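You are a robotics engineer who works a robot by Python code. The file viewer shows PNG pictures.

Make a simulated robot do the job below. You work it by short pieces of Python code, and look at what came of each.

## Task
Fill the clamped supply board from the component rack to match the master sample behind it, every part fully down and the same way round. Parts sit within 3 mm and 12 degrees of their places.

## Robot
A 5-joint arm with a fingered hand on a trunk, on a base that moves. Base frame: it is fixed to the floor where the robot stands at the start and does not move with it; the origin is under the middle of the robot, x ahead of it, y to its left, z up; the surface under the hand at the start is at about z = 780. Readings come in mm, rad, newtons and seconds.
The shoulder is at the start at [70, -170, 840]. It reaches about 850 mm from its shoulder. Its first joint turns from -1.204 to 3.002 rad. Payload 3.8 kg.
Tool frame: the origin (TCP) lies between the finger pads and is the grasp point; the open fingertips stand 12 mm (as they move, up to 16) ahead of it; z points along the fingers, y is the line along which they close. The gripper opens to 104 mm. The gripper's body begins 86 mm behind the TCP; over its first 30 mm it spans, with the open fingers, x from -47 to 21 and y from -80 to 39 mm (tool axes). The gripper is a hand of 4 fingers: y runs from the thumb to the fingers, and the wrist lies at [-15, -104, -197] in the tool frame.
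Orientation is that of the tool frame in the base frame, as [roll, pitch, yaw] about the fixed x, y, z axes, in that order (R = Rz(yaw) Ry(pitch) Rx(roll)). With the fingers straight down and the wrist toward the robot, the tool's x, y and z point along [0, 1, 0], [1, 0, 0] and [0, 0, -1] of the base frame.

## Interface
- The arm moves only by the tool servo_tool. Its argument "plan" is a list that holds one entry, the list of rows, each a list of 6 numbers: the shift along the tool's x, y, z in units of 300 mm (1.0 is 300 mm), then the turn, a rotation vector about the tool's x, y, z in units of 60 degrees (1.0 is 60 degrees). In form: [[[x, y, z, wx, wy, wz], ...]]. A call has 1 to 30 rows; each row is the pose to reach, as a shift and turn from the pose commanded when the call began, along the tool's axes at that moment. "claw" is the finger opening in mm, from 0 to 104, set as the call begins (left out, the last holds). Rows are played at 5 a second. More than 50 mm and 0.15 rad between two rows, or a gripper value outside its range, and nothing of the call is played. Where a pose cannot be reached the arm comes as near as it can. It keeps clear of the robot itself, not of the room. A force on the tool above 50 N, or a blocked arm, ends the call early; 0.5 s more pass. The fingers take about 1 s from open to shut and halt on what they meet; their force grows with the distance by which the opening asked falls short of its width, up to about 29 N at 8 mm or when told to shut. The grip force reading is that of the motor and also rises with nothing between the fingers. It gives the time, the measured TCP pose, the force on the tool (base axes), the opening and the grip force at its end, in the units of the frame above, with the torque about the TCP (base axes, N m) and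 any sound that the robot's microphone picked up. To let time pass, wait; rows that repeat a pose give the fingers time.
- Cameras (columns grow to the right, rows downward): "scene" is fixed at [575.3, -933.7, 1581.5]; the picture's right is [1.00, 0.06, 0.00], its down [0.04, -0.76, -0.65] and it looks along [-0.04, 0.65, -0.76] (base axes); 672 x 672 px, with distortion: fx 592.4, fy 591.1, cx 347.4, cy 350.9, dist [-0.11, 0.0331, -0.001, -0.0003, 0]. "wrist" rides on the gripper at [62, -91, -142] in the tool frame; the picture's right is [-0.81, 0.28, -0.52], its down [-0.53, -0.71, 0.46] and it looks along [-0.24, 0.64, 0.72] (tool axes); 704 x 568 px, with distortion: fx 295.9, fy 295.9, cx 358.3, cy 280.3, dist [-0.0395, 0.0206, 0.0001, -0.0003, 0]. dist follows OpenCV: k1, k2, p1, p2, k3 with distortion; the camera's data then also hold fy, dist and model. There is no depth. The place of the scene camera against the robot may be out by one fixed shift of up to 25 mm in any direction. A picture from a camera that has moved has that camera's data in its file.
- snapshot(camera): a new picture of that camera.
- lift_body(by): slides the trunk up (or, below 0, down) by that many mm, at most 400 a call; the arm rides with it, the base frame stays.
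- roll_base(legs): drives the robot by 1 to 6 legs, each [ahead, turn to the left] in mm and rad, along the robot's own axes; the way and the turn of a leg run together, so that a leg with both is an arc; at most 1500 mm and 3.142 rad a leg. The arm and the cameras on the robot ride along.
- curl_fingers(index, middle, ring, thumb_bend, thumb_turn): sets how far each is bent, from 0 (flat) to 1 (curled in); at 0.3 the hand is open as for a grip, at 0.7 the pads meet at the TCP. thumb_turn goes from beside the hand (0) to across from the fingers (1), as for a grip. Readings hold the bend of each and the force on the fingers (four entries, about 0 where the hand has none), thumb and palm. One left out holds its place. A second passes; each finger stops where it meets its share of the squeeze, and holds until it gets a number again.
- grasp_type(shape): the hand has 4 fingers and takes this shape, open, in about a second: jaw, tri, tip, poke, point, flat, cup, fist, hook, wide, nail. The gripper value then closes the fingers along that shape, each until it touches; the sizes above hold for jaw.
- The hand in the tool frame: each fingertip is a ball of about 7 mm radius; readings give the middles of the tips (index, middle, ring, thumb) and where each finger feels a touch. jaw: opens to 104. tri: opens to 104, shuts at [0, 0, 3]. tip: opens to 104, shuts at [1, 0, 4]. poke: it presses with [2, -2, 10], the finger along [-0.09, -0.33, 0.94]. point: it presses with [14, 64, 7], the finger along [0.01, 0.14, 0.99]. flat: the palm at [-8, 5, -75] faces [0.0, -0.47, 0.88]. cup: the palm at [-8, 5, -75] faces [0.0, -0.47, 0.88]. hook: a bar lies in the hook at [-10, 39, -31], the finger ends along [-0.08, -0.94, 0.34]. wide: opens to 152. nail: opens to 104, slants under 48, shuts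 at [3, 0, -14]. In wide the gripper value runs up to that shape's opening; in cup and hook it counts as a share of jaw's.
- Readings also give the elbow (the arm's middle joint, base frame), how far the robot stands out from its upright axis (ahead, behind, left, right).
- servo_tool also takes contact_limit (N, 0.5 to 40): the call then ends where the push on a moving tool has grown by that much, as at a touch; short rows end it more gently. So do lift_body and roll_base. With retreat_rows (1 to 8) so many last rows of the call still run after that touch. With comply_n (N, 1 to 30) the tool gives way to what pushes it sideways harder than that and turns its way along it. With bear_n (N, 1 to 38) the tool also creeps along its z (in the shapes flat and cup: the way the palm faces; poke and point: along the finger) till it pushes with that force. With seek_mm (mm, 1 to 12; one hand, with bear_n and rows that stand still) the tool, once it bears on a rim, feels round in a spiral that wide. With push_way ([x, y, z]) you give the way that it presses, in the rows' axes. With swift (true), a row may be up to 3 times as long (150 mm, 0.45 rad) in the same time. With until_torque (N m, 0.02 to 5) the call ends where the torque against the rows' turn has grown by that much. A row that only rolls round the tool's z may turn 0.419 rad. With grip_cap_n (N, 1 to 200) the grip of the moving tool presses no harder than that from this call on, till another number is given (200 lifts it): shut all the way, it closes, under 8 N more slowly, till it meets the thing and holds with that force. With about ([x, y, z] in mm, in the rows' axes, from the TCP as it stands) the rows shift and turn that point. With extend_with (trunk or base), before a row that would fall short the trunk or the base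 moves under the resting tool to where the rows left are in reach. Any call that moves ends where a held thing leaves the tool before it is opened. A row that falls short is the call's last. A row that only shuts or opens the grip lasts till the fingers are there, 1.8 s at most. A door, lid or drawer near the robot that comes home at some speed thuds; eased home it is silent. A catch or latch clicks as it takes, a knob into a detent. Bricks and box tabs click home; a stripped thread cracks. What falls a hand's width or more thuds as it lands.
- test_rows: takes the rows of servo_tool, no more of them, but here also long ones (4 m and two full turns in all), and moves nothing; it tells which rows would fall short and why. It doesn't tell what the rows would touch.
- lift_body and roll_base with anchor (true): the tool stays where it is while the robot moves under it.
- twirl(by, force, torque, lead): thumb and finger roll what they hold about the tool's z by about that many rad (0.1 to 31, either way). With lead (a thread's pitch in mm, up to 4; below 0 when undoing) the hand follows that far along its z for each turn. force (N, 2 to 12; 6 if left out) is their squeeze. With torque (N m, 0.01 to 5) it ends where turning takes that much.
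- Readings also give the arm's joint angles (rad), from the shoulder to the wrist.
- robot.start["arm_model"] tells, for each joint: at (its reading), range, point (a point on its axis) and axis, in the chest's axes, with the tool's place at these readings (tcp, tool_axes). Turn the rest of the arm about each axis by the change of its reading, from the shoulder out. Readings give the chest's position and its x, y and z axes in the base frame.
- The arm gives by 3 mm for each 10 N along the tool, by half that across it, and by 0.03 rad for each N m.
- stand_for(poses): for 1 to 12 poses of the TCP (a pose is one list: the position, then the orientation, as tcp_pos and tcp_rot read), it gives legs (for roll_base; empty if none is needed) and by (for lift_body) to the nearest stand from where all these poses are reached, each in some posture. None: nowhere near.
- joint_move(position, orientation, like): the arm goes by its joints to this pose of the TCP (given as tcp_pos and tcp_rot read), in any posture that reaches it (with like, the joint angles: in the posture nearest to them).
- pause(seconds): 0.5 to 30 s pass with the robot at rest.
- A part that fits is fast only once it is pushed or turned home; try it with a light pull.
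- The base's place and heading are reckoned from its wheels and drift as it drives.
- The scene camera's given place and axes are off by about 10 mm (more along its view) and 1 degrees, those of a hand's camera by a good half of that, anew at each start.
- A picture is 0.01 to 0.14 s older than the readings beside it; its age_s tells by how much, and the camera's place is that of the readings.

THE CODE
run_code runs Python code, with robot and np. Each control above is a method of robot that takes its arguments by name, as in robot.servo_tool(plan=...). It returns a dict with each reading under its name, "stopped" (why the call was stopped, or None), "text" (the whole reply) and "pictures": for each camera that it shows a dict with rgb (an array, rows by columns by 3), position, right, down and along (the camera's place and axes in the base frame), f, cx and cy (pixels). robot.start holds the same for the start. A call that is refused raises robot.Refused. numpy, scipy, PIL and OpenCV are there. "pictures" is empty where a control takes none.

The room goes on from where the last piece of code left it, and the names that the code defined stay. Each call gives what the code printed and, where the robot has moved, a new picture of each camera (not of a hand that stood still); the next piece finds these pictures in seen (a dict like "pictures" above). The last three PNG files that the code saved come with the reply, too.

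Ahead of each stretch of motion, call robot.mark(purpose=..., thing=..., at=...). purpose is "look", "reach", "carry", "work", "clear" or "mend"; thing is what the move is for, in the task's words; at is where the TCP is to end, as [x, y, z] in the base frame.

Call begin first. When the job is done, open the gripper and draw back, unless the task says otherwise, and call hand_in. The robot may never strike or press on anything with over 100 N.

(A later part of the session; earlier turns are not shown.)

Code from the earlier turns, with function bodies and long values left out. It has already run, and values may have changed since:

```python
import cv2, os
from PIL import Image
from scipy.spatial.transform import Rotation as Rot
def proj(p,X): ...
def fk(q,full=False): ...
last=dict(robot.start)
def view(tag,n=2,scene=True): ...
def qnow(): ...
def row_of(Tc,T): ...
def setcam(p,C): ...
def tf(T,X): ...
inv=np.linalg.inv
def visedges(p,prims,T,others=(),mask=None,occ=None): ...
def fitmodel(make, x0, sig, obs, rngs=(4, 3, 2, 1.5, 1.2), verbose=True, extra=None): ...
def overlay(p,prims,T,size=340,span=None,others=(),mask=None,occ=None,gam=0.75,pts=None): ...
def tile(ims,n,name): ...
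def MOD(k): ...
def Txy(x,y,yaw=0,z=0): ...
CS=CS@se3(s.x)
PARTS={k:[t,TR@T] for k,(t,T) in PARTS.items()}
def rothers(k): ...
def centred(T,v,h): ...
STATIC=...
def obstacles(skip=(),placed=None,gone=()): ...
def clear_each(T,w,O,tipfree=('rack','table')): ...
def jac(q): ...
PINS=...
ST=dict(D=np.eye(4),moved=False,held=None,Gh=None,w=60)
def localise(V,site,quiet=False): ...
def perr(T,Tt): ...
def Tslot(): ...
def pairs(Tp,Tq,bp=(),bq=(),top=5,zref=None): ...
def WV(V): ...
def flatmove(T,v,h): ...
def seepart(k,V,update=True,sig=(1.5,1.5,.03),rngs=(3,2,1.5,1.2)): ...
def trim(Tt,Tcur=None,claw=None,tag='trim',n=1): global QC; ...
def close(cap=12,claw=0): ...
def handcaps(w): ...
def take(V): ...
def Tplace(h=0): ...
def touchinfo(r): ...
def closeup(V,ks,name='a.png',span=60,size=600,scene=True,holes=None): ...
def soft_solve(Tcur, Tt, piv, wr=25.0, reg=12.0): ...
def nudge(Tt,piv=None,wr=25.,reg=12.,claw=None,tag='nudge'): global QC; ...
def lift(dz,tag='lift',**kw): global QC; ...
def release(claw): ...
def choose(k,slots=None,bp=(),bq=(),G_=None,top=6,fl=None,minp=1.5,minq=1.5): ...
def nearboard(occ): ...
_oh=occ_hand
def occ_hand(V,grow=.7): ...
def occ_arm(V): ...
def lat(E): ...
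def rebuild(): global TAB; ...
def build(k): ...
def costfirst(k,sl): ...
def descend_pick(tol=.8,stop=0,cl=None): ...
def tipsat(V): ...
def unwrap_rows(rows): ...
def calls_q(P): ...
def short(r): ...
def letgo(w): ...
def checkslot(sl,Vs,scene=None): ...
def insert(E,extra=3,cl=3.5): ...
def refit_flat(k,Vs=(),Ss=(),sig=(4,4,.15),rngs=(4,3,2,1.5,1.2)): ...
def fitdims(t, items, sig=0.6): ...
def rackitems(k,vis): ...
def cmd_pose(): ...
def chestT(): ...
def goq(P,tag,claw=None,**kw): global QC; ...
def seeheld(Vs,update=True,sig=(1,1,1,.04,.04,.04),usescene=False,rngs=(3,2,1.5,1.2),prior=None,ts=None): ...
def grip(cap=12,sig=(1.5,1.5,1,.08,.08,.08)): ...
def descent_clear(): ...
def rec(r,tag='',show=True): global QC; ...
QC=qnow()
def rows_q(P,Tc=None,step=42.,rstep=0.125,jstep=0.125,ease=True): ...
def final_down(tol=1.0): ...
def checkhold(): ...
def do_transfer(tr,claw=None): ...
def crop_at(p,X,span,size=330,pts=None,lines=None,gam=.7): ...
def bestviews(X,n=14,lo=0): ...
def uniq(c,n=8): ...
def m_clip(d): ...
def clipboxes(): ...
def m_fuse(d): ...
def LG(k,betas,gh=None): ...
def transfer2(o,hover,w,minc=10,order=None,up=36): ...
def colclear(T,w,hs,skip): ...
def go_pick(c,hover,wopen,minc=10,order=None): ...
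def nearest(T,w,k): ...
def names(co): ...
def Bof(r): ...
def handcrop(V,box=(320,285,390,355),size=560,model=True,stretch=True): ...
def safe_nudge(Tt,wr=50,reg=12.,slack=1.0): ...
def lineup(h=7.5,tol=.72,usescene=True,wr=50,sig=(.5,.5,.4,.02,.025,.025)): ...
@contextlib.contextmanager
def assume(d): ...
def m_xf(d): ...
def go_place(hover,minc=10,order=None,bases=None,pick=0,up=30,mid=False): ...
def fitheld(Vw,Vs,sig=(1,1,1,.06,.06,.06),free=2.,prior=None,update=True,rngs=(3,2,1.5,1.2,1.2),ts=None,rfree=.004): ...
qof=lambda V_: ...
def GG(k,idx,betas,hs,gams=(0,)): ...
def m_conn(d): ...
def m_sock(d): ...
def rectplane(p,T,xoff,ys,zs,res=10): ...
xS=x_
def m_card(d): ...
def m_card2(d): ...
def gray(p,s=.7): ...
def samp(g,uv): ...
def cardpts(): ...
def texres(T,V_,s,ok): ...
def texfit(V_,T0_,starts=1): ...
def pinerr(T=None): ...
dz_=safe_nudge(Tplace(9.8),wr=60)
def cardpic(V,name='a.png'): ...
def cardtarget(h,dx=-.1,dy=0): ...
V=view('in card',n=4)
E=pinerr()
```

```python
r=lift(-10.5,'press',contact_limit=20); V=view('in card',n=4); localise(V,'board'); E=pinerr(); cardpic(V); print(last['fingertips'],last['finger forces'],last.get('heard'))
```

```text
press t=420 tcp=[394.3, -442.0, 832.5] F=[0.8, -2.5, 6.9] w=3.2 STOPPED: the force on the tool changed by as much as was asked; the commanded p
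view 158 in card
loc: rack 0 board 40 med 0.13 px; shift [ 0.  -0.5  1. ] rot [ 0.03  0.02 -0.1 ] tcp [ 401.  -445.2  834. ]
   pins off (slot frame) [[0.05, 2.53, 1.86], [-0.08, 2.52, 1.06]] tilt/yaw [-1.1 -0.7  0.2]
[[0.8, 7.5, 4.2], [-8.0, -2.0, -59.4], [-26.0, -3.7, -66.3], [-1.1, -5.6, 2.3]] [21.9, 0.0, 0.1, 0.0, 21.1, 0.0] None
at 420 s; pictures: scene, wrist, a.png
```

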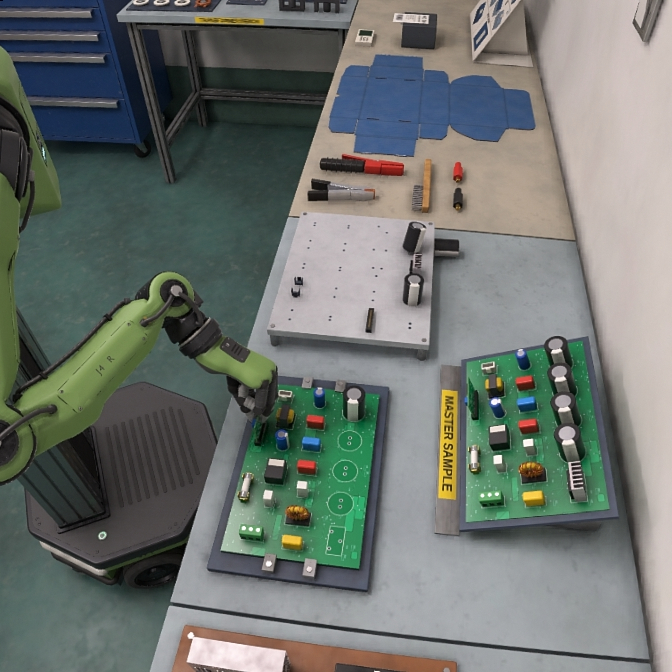

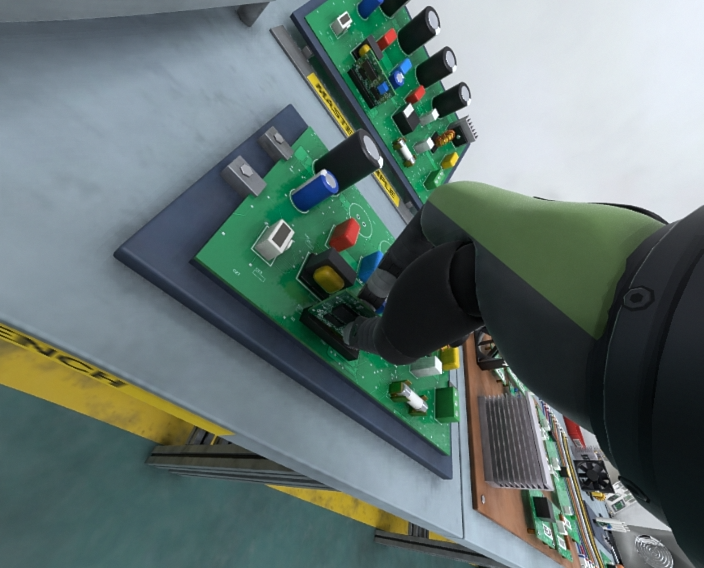

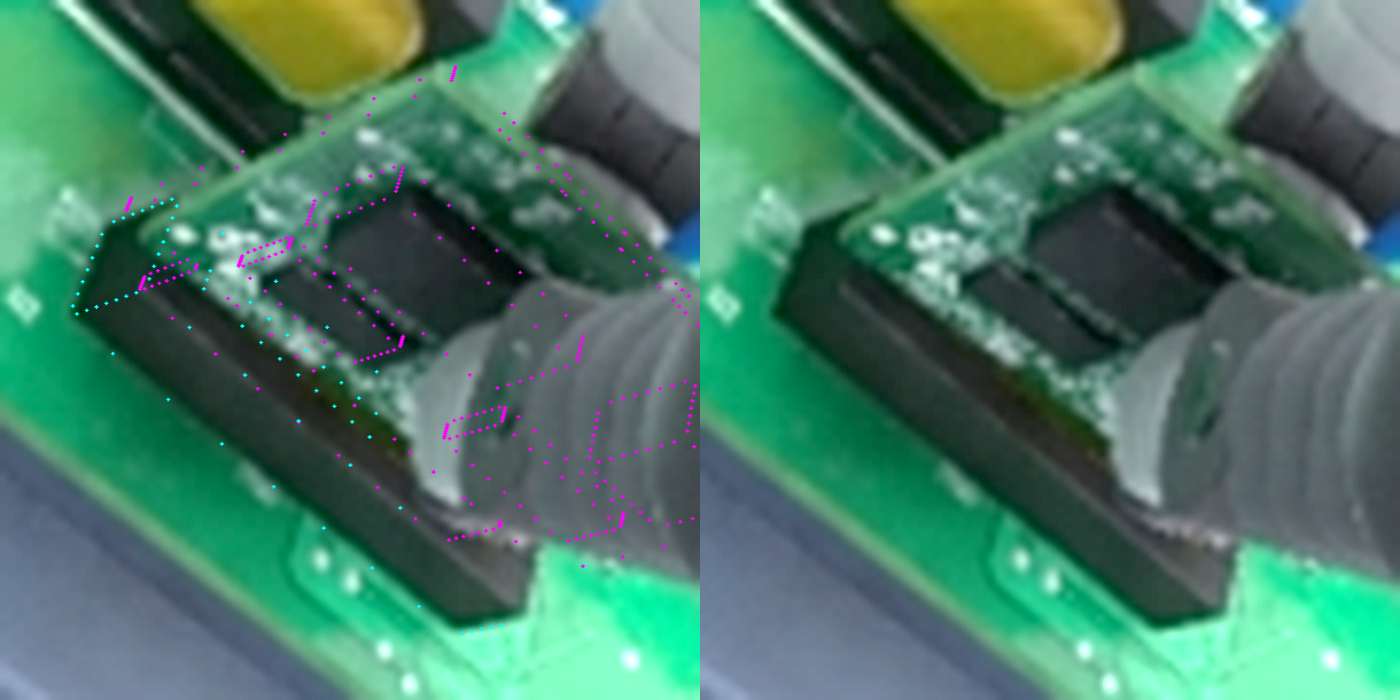

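```python
def fitcard(V,starts,occ_others=None):
    Ts_=Tslot(); oth=[STATIC['socket']]; obs=[dict(p=WV(V),occ=_oh(V,1.),others=oth),dict(p=setcam(V['s'],CS),occ=occ_arm(V),others=oth+rothers('card'),rs=.7)]; out=[]
    for h,a in starts:
        T0_=centred(Ts_@Txy(-.3,0,0,h),np.array([0,0,0,np.radians(a),0,0]),9)
        x,sd,sc=fitmodel(lambda x:(MOD('card'),[centred(T0_,x,9)]*2),np.zeros(6),(.5,1.,1.5,.04,.04,.015),obs,(3,2,1.5,1.2,1.),False); T_=centred(T0_,x,9); out.append((sc,T_))
    out.sort(key=lambda o:-o[0])
    for sc,T_ in out[:3]: L_=inv(Ts_)@T_; print('%.0f'%sc,'shoulders',tf(L_,[[0,-25.7,9],[0,0,9],[0,25.7,9]]).round(1).tolist(),Rot.from_matrix(L_[:3,:3]).as_euler('xyz',degrees=True).round(1))
    return out[0][1]
Tn=fitcard(V,[(h,a) for h in(2,3.5,5) for a in(-4,-7,-10)]); ST['Gh']=inv(Tn)@V['T']; PARTS['card'][1]=Tn; cardpic(V); tipsat(V); print(last['touch'],last['contact_force'],last['ft_torque'])
Image.fromarray(overlay(setcam(V['s'],CS),MOD('card'),Tn,600,span=30)).save('b.png')
```

```text
120 shoulders [[0.1, -25.6, 15.0], [-0.1, -0.0, 11.9], [-0.3, 25.5, 8.8]] [-6.9  0.4  0.5]
117 shoulders [[0.1, -25.7, 15.0], [-0.1, -0.2, 11.9], [-0.2, 25.4, 8.7]] [-7.1  0.4  0.4]
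116 shoulders [[0.1, -25.6, 14.9], [-0.1, -0.1, 11.9], [-0.3, 25.5, 8.8]] [-6.9  0.4  0.4]
   tips in part frame [[4.8, 3.2, 28.0], [-8.5, 2.3, 28.9]] above rack [4.3 5.4] ff [21.9, 0.0, 0.1, 0.0, 21.1, 0.0]
[[0.6, 5.6, 2.2], None, None, [-1.7, -1.1, 1.8]] [0.8, -2.5, 6.9] [-0.05, -0.04, -0.05]
at 420 s; pictures: a.png, b.png
```

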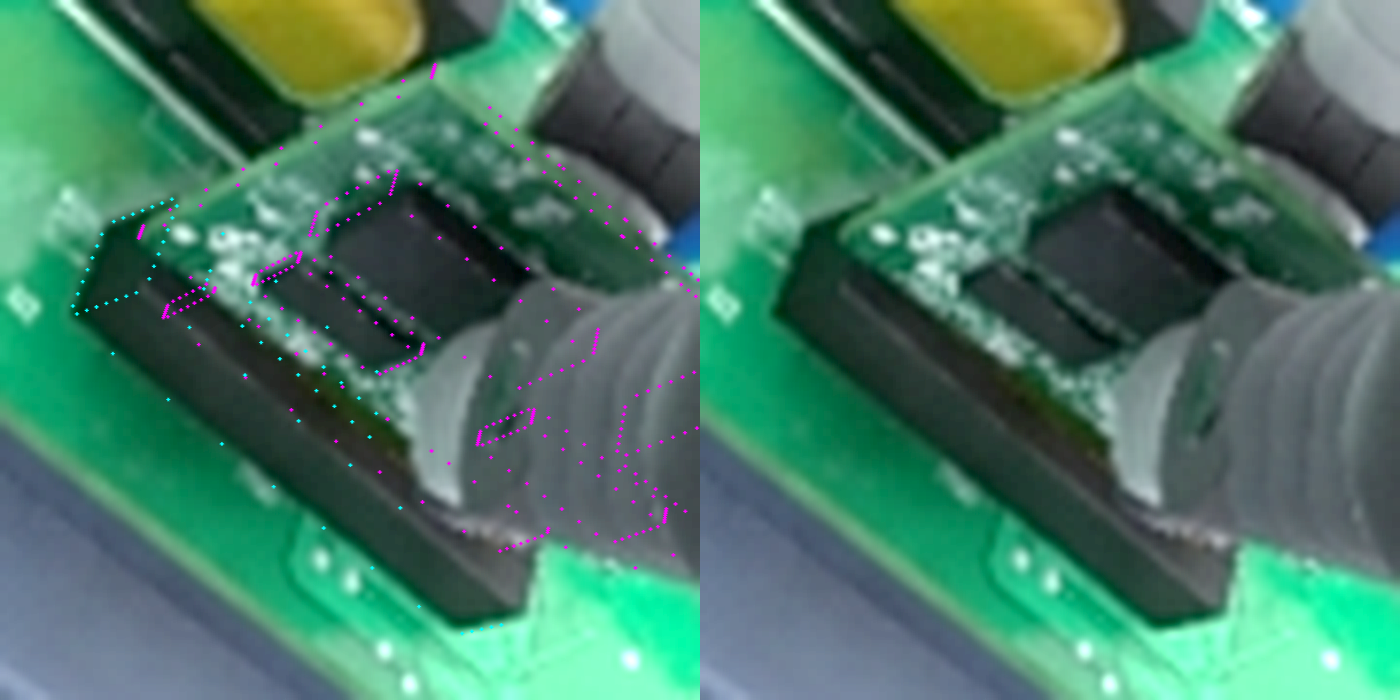

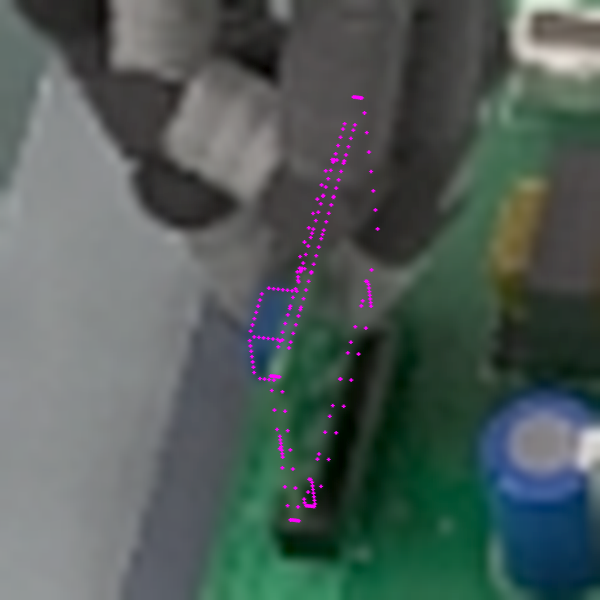

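```python
robot.mark(purpose='mend',thing='control card',at=(ST['T'][:3,3]+[0,-3.6,-3]).round().tolist())
tipc=np.array(last['fingertips'])[[0,3]].mean(0); pw=tf(ST['T'],tipc); print('pinch in slot',tf(inv(Tslot()),pw))
D=np.eye(4); D[:3,3]=Tslot()[:3,:3]@np.array([-.2,-3.7,0.3]); Tt=D@ST['T']
dq_,dz_=soft_solve(ST['T'],Tt,tipc,6,12); print(dq_,dz_)
def soft5(Tcur,Tt,piv,wr=6.,reg=12.):
    q=qnow(); B_=Tcur@inv(fk(q)); x=q.copy()
    for it in range(8):
        Tq=B_@fk(x); J=jac(x)[:,:5]; J[:3]=B_[:3,:3]@J[:3]; J[3:]=B_[:3,:3]@J[3:]; r=Tq[:3,:3]@piv; J[:3]+=np.cross(J[3:].T,r).T
        e=np.r_[tf(Tt,piv)-tf(Tq,piv),wr*Rot.from_matrix(Tt[:3,:3]@Tq[:3,:3].T).as_rotvec(),-reg*(x-q)]
        x+=np.linalg.lstsq(np.vstack([J[:3],wr*J[3:],reg*np.eye(5)]),e,rcond=None)[0]
    print('   soft5',(x-q).round(4),perr(B_@fk(x),Tt)); return x-q
def nudge5(Tt,piv,wr=25.,reg=12.,tag='nudge',**kw):
    global QC
    dq=soft5(ST['T'],Tt,piv,wr,reg); r=rec(robot.servo_tool(plan=[[row_of(fk(QC),fk(QC+dq)).tolist()]],**kw),tag); QC=QC+dq; return r
nudge5(Tt,tipc,claw=0,grip_cap_n=200)
V=view('card level',n=4); localise(V,'board'); Tn=fitcard(V,[(h,a) for h in(2.5,4) for a in(-3,0,3)]); ST['Gh']=inv(Tn)@V['T']; PARTS['card'][1]=Tn; cardpic(V); tipsat(V); print(last['touch'],last['contact_force'],last['ft_torque'])
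```

```text
pinch in slot [-1.86  5.01 30.87]
[-0.    0.   -0.01 -0.   -0.  ] 1.8101604996675078
   soft5 [-0.01  0.01 -0.   -0.    0.01] err mm [ 0.02  0.07 -0.03] deg [-0.59  0.06 -0.26]
nudge t=421 tcp=[394.1, -444.1, 834.8] F=[0.0, 5.2, 4.7] w=2.8
view 159 card level
loc: rack 0 board 40 med 0.14 px; shift [-0.   0.7 -0.4] rot [0.02 0.07 0.  ] tcp [ 401.3 -446.1  834.4]
112 shoulders [[0.3, -25.3, 14.4], [-0.1, 0.3, 11.9], [-0.5, 25.9, 9.4]] [-5.6  1.1  0.8]
112 shoulders [[0.2, -25.5, 14.7], [-0.0, 0.1, 11.9], [-0.3, 25.6, 9.0]] [-6.3  1.   0.5]
94 shoulders [[0.1, -25.2, 15.6], [-0.2, 0.4, 13.1], [-0.4, 26.0, 10.7]] [-5.5  1.7  0.3]
   tips in part frame [[5.0, 2.5, 28.2], [-8.6, 2.6, 29.4]] above rack [4.6 6. ] ff [26.9, 0.0, 0.2, 0.1, 27.6, 0.0]
[[1.6, 4.9, 2.5], None, None, [-0.4, -1.4, 1.7]] [0.0, 5.2, 4.7] [-0.02, -0.01, -0.03]
at 421 s; pictures: scene, wrist, a.png
```

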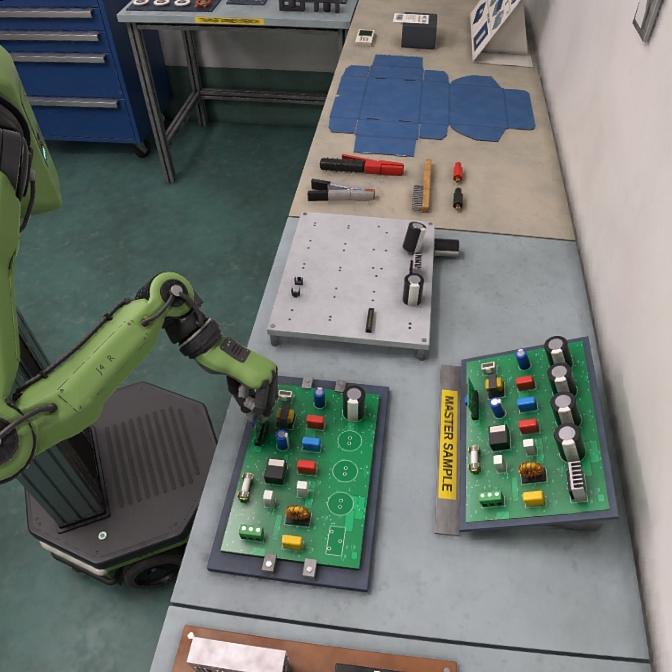

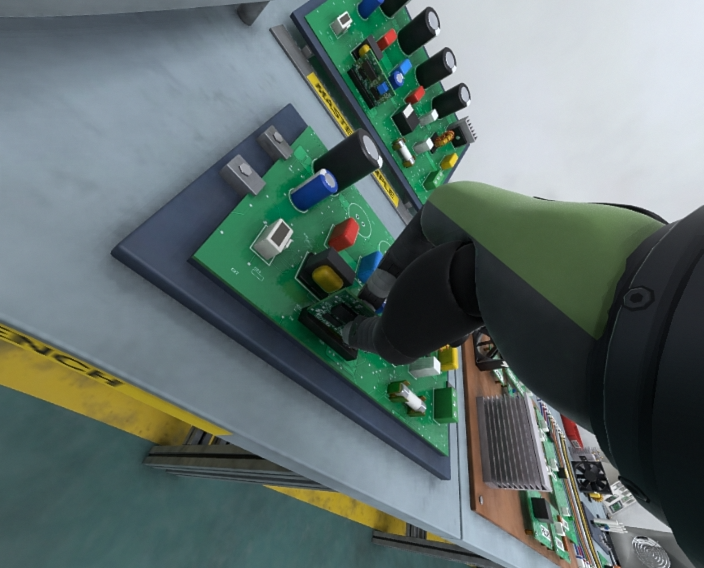

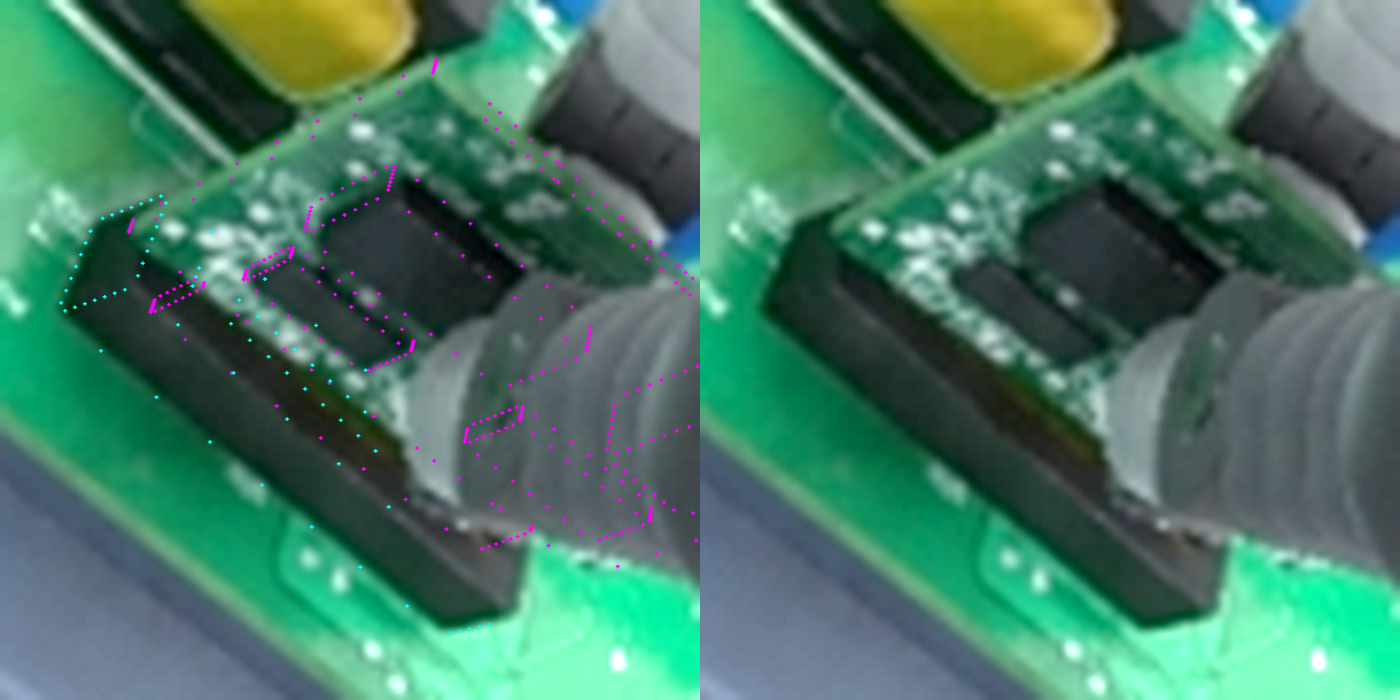

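```python
robot.mark(purpose='work',thing='control card',at=(ST['T'][:3,3]+[0,0,-4]).round().tolist())
r=lift(-12.5,'press',contact_limit=25); print(last.get('heard'))
V=view('in card',n=4); localise(V,'board'); Tn=fitcard(V,[(h,a) for h in(0,1.5,3) for a in(-6,-3,0)]); ST['Gh']=inv(Tn)@V['T']; PARTS['card'][1]=Tn; cardpic(V); tipsat(V); print(last['touch'],last['contact_force'],last['ft_torque'])
```

```text
press t=422 tcp=[394.0, -441.3, 832.1] F=[0.3, -1.6, 5.9] w=3.1 STOPPED: the force on the tool changed by as much as was asked; the commanded p
None
view 160 in card
loc: rack 0 board 38 med 0.14 px; shift [0.6 0.3 0.2] rot [ 0.    0.02 -0.  ] tcp [ 401.2 -444.4  832.2]
102 shoulders [[0.6, -25.0, 14.6], [0.7, 0.6, 11.8], [0.8, 26.1, 9.0]] [-6.3  1.  -0.3]
101 shoulders [[1.0, -25.2, 14.3], [0.6, 0.4, 12.1], [0.1, 26.0, 10.0]] [-4.8  0.7  0.9]
90 shoulders [[0.2, -26.4, 10.9], [0.2, -0.7, 10.9], [0.1, 25.0, 10.9]] [0.  3.4 0.1]
   tips in part frame [[6.9, 3.1, 26.4], [-8.2, 1.7, 28.9]] above rack [2.6 5.4] ff [28.4, 0.0, 0.0, 0.0, 27.9, 0.0]
[[0.9, 6.3, 2.7], None, None, [-2.3, 0.0, 1.8]] [0.3, -1.6, 5.9] [-0.02, -0.06, -0.08]
at 423 s; pictures: scene, wrist, a.png
```

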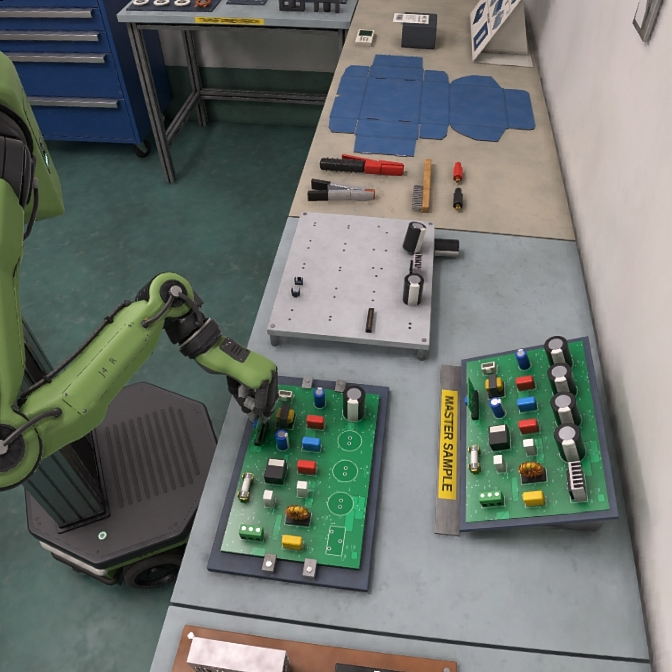

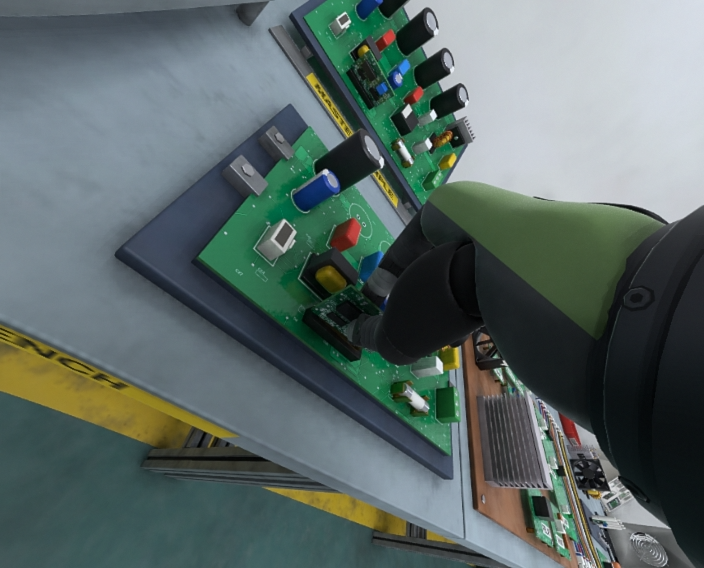

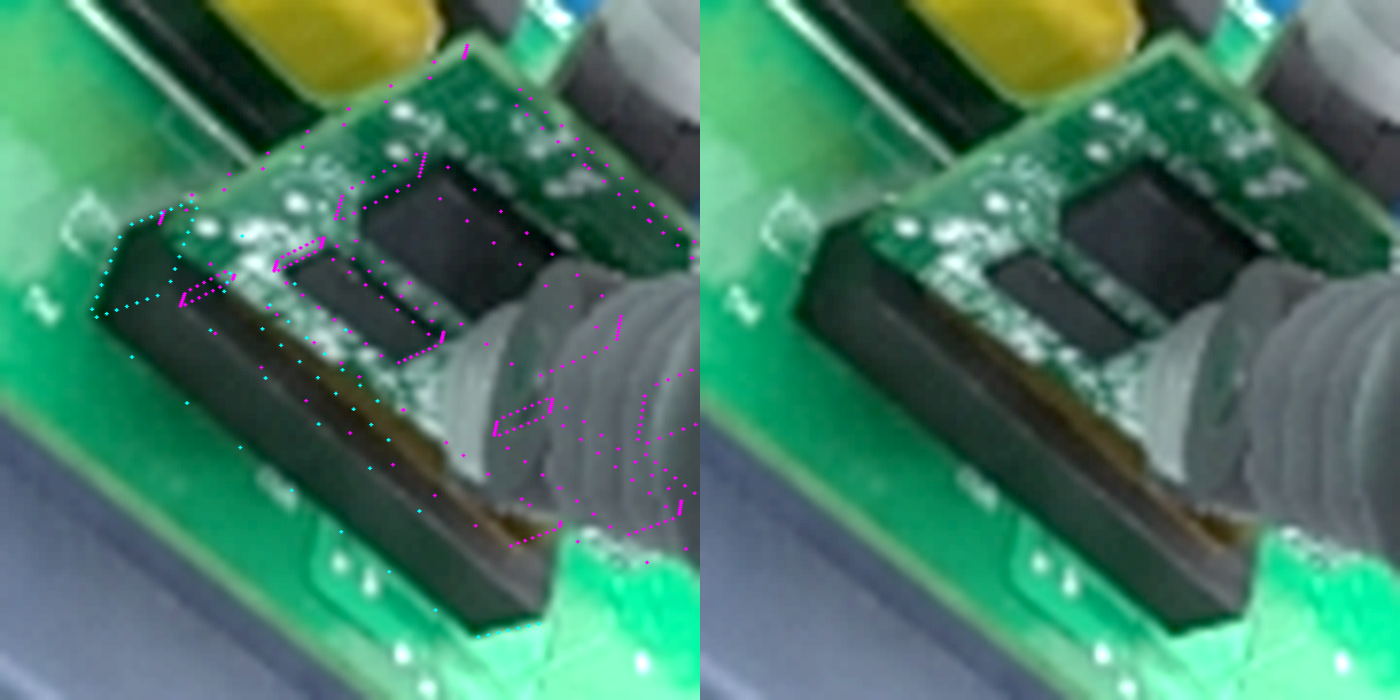

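```python
robot.mark(purpose='mend',thing='control card',at=(ST['T'][:3,3]+[-1,-15,8]).round().tolist())
r=rec(robot.servo_tool(plan=[[[0]*6]],claw=22),'open'); ST['held']=None
V=view('card free',n=4); localise(V,'board'); Tn=fitcard(V,[(h,a) for h in(0,1.5,3,4.5) for a in(-6,-3,0)]); PARTS['card'][1]=Tn
def cardpic(V,T=None,name='a.png',span=48):
    p=WV(V); T=PARTS['card'][1] if T is None else T; c=proj(p,tf(T,[0,0,20]))[0].astype(int); box=(c[0]-span,c[1]-span,c[0]+span,c[1]+span); s=700/(2*span); raw=handcrop(V,box,700,False); im=raw.copy()
    for pr,T_,col,oth in((m_sock(xS[3:]),Tslot(),(0,255,255),()),(MOD('card'),T,(255,0,255),[STATIC['socket']])):
        uv,n,wt=visedges(p,pr,T_,oth,None,_oh(V,1))
        for u in uv[wt>0]: q=((u+.5-box[:2])*s-.5)*16; cv2.circle(im,(int(q[0]),int(q[1])),20,col,-1,cv2.LINE_AA,4)
    tile([im,raw],2,name)
cardpic(V); Image.fromarray(overlay(setcam(V['s'],CS),MOD('card'),Tn,600,span=30)).save('b.png')
```

```text
open t=425 tcp=[394.5, -441.4, 832.4] F=[0.2, -0.3, -0.2] w=24.8 EX {'mean force': [-0.16, 0.2, 0.32]}
view 161 card free
loc: rack 0 board 32 med 0.11 px; shift [0.2 0.2 0.2] rot [ 0.01 -0.04 -0.03] tcp [ 401.5 -444.5  832.4]
133 shoulders [[0.5, -25.3, 14.6], [-0.0, 0.3, 12.3], [-0.5, 25.9, 10.1]] [-5.1  3.   0.9]
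131 shoulders [[0.8, -25.3, 14.3], [0.7, 0.3, 11.8], [0.7, 25.9, 9.2]] [-5.7 -0.2  0.1]
130 shoulders [[0.7, -25.4, 14.7], [0.8, 0.1, 11.8], [0.9, 25.7, 8.9]] [-6.5 -0.  -0.2]
at 425 s; pictures: scene, wrist, a.png, b.png
```

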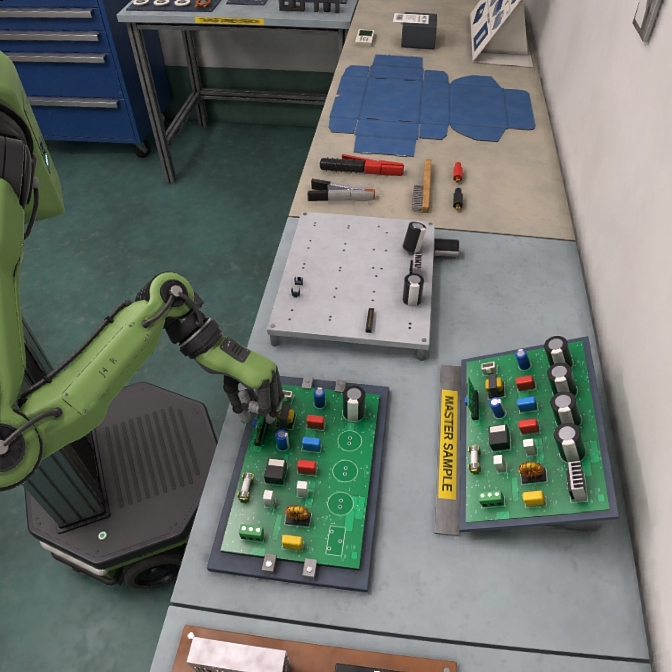

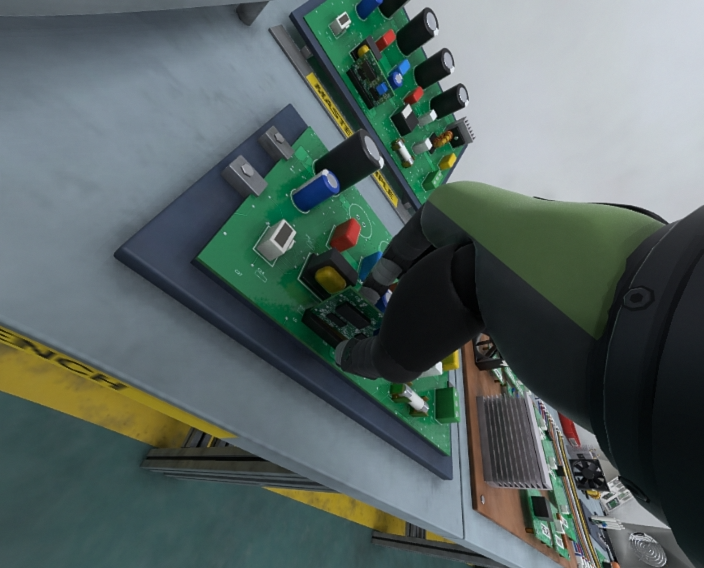

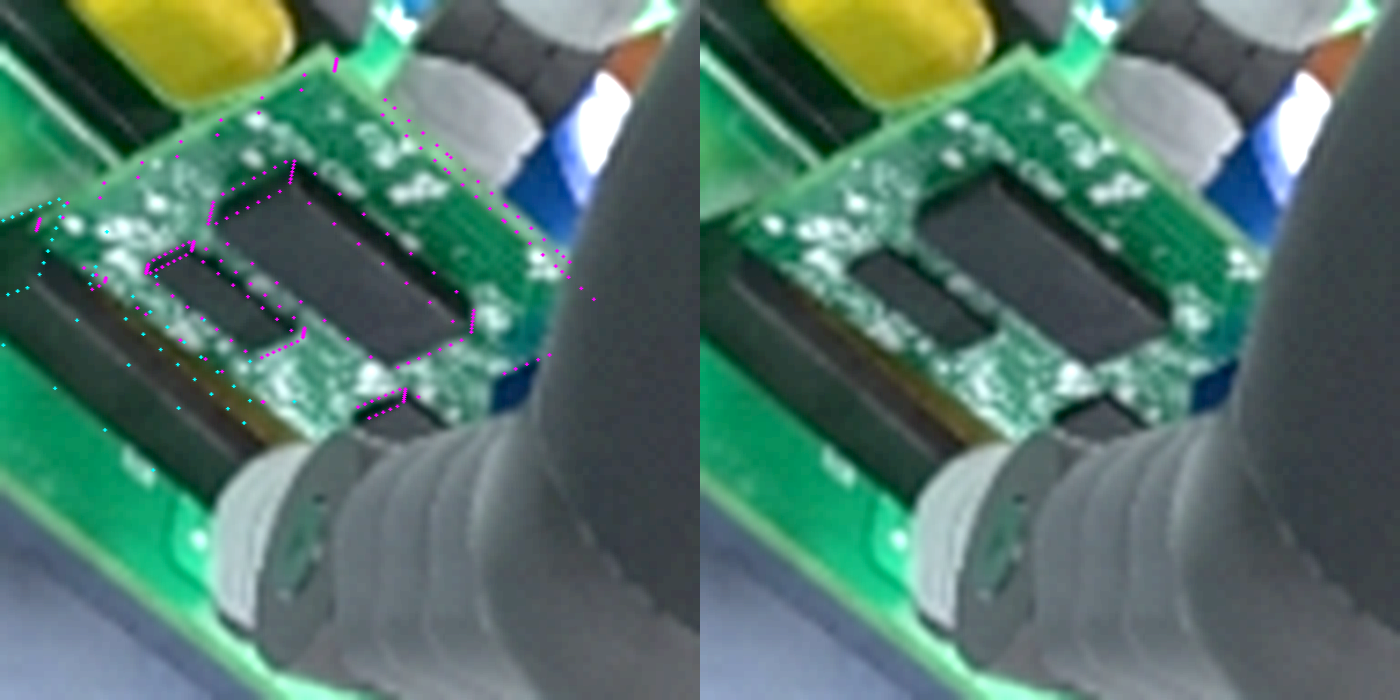

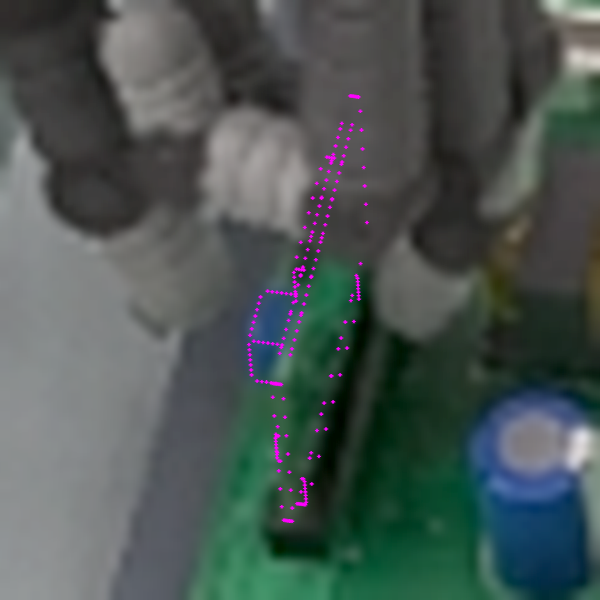

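```python
Tn=centred(Tslot()@Txy(.5,.2,0,2.85),np.array([0,0,0,np.radians(-6),np.radians(.8),0]),9); PARTS['card'][1]=Tn
tipc=np.array([.5,-.5,3.3]); tgt=tf(Tn,[-3.,-13,35.5]); D=np.eye(4); D[:3,3]=tgt-tf(ST['T'],tipc); Tt=D@ST['T']; print(D[:3,3])
dq_=soft5(ST['T'],Tt,tipc,25,12); Bw=ST['T']@inv(fk(qnow()))
for s in np.linspace(0,1,5): print({k:round(float(v),1) for k,v in clear_each(Bw@fk(qnow()+s*dq_),23,obstacles()).items() if v<15})
nudge5(Tt,tipc); V=view('at trimmer'); localise(V,'board'); tipsat(V)
ft=tf(inv(Tn),tf(V['T'],np.array(last['fingertips'])[[0,3]])).mean(0); print(ft)
if abs(ft[1]+13)<2.2 and abs(ft[2]-35)<2.2:
    close(200); V=view('grip trimmer',n=4); localise(V,'board'); Tn=fitcard(V,[(h,a) for h in(2,3) for a in(-6,-4)]); PARTS['card'][1]=Tn; tipsat(V); print(last['touch'],last['contact_force'])
cardpic(V)
```

```text
[ -0.27 -16.3   10.72]
   soft5 [-0.02  0.06  0.01 -0.05  0.04] err mm [ 0.03  0.36 -0.14] deg [-3.37 -0.5  -1.31]
{'xfmr': 6.4, 'card': 7.6}
{'xfmr': 9.8, 'card': 7.7, 'blue1': 14.5}
{'xfmr': 13.7, 'card': 7.7, 'blue1': 12.2}
{'card': 7.0, 'blue1': 10.8}
{'card': 6.8, 'blue1': 10.4}
   soft5 [-0.02  0.06  0.01 -0.05  0.04] err mm [ 0.03  0.36 -0.14] deg [-3.37 -0.5  -1.31]
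nudge t=426 tcp=[393.6, -457.7, 839.3] F=[0.3, 0.4, -0.1] w=24.0
view 162 at trimmer
loc: rack 0 board 35 med 0.14 px; shift [-0.4 -0.   0.2] rot [ 0.05 -0.09 -0.01] tcp [ 400.8 -460.4  839.4]
   tips in part frame [[15.2, -13.1, 32.7], [-21.3, -13.5, 30.4]] above rack [10.5  8.8] ff [0.1, 0.0, 0.0, 0.0, 0.0, 0.0]
[ -3.04 -13.29  31.54]
at 426 s; pictures: scene, wrist, a.png
```

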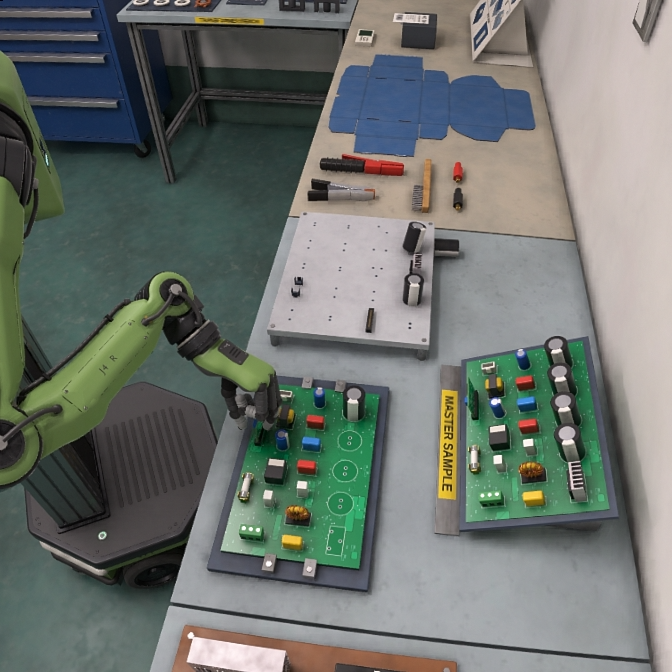

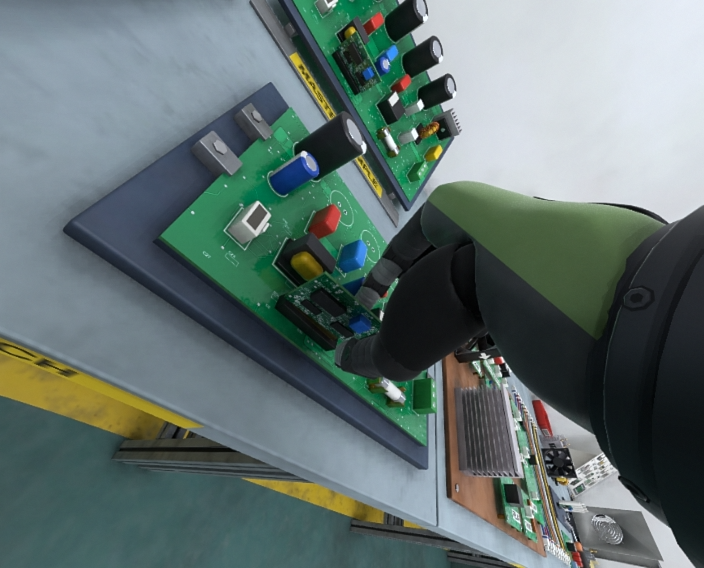

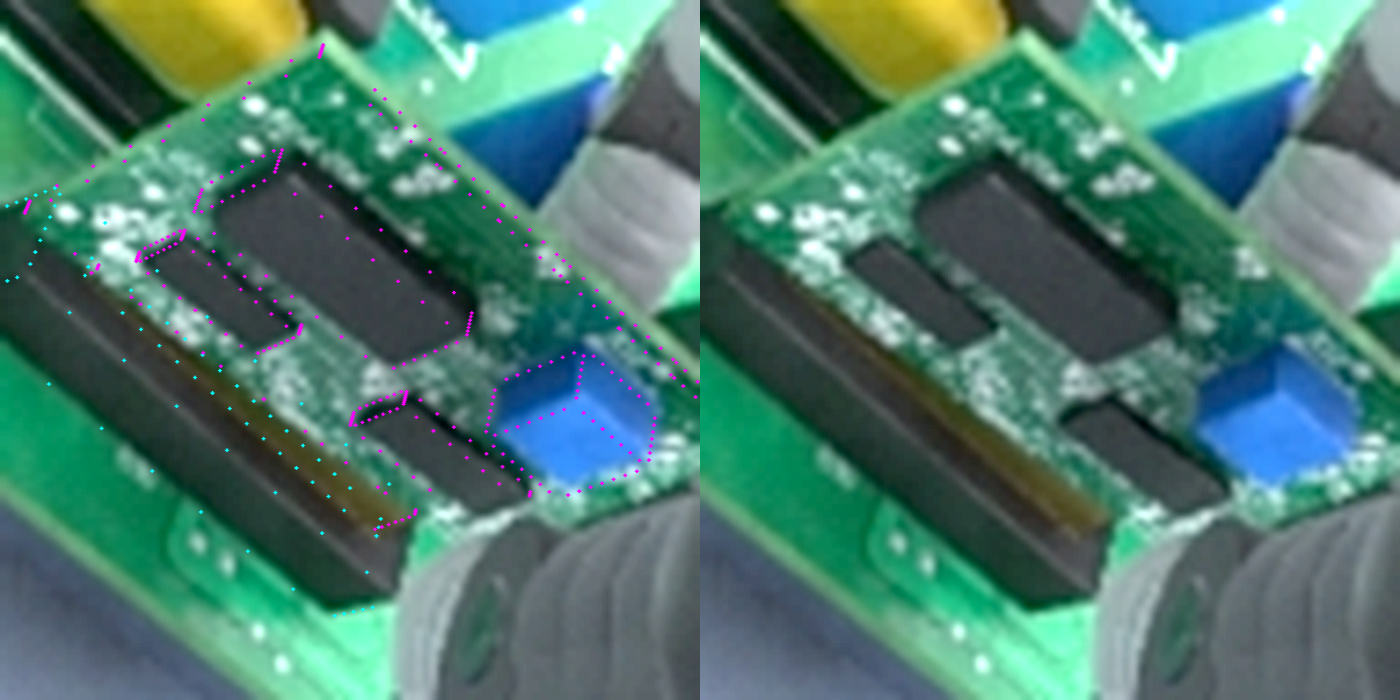

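```python
V=view('at trimmer',n=10); localise(V,'board'); Tn=fitcard(V,[(h,a) for h in(2.5,3.2) for a in(-6.5,-5.5)]); PARTS['card'][1]=Tn; cardpic(V,span=44)
p=WV(V); Xk=tf(Tslot(),[0,-19,9]); Xl=tf(Tslot(),[0,21,9])
lines=[tf(Tslot(),np.array([[-1.23,20.4,9.04],[-1.23,-20.4,9.04],[1.23,-20.4,9.04],[1.23,20.4,9.04]]))]
tile([crop_at(p,Xk,10,500,gam=.5),crop_at(p,Xk,10,500,lines=lines,pts=tf(Tn,[[-.8,-20,2.4],[-.8,-20,9]]),gam=.5),crop_at(p,Xl,12,500,gam=.5),crop_at(p,Xl,12,500,lines=lines,pts=tf(Tn,[[-.8,20,9],[-.8,28,9]]),gam=.5)],2,'b.png')
print(tf(inv(Tslot())@Tn,[[0,-20,2.4],[0,20,2.4],[0,20,9],[0,28,9]]).round(2))
```

```text
view 163 at trimmer
loc: rack 0 board 36 med 0.14 px; shift [-0.2  0.   0.3] rot [ 0.03 -0.08 -0.01] tcp [ 400.8 -460.4  839.4]
155 shoulders [[0.8, -25.9, 14.4], [0.9, -0.4, 11.2], [1.1, 25.1, 8.0]] [-7.1  1.2 -0.5]
152 shoulders [[0.8, -25.7, 14.9], [0.9, -0.2, 11.6], [1.1, 25.3, 8.4]] [-7.3  0.4 -0.4]
148 shoulders [[0.8, -25.8, 14.8], [1.0, -0.3, 11.6], [1.1, 25.2, 8.3]] [-7.3  0.4 -0.4]
[[  0.67 -21.06   7.11]
 [  0.89  18.64   2.18]
 [  1.04  19.45   8.73]
 [  1.09  27.39   7.75]]
at 426 s; pictures: a.png, b.png
```

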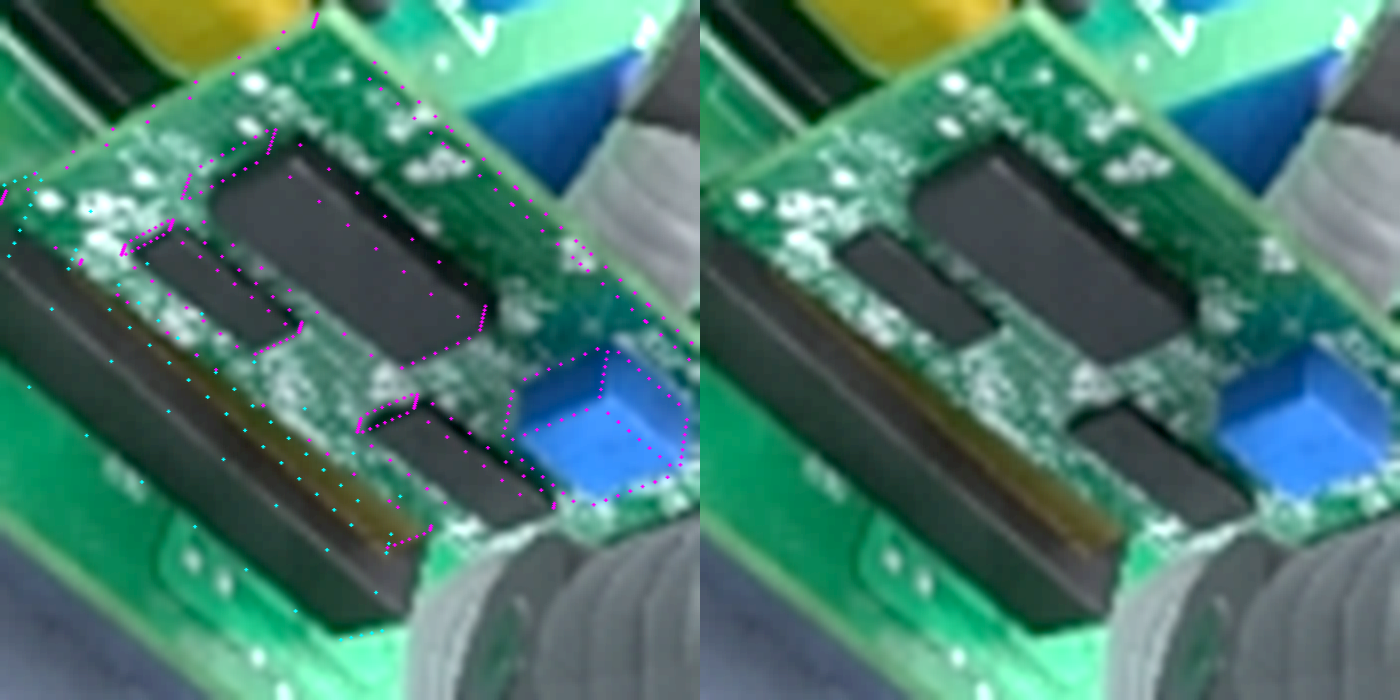

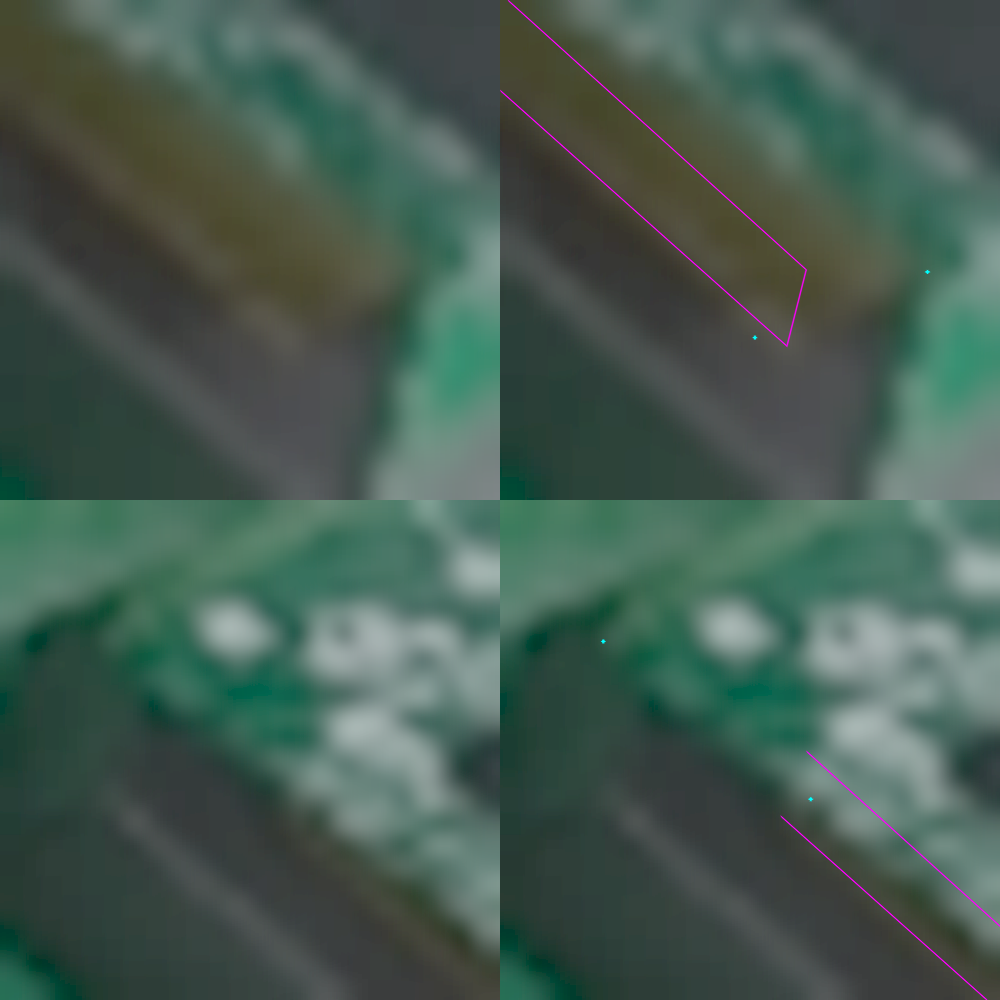

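```python
Tn=centred(Tslot()@Txy(.4,0,0,3.),np.array([0,0,0,np.radians(-6.8),np.radians(1.),0]),9); PARTS['card'][1]=Tn
lift(4.3,'up'); V=view('at trimmer'); localise(V,'board',True); tipsat(V)
ft=tf(inv(Tn),tf(V['T'],np.array(last['fingertips'])[[0,3]])).mean(0); print(ft)
if abs(ft[1]+13)<2.4 and abs(ft[2]-35)<2.4:
    close(200); V=view('grip trimmer',n=4); localise(V,'board'); Tn=fitcard(V,[(h,a) for h in(2,3) for a in(-6.5,-4)]); PARTS['card'][1]=Tn; tipsat(V); print(last['touch'],last['contact_force'])
cardpic(V)
```

```text
up t=426 tcp=[393.6, -458.3, 843.9] F=[-0.6, -0.3, 0.7] w=24.0
view 164 at trimmer
   tips in part frame [[15.6, -14.1, 37.5], [-20.9, -14.6, 34.9]] above rack [15.6 13.8] ff [0.0, 0.0, 0.1, 0.1, 0.0, 0.0]
[ -2.66 -14.36  36.21]
close t=428 tcp=[394.6, -458.8, 844.0] F=[-0.9, 0.2, -0.6] w=1.3 EX {'mean force': [-0.08, 0.1, 0.22]}
   tips [1.7, 7.9, 4.1] [0.8, -8.3, 3.3] ff [27.4, 0.1, 0.1, 0.0, 27.2, 0.0] bend [0.68, 0.96, 0.99, 0.7, 1.0]
view 165 grip trimmer
loc: rack 0 board 39 med 0.15 px; shift [-0.6  0.1 -0.1] rot [-0.01 -0.   -0.01] tcp [ 401.2 -461.3  843.7]
144 shoulders [[0.5, -25.5, 14.8], [-0.1, 0.1, 12.3], [-0.8, 25.6, 9.8]] [-5.6  2.2  1.2]
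119 shoulders [[0.9, -25.6, 14.4], [0.5, -0.1, 11.5], [0.1, 25.4, 8.6]] [-6.5 -0.3  1. ]
114 shoulders [[0.1, -25.5, 16.0], [0.1, -0.1, 12.3], [0.0, 25.3, 8.5]] [-8.4 -0.5  0.2]
   tips in part frame [[5.2, -13.0, 35.8], [-11.0, -12.5, 34.3]] above rack [13.9 13. ] ff [27.4, 0.1, 0.1, 0.0, 27.2, 0.0]
[[1.3, 5.2, 3.7], None, None, [0.3, -3.4, 3.0]] [-0.9, 0.2, -0.6]
at 428 s; pictures: scene, wrist, a.png
```

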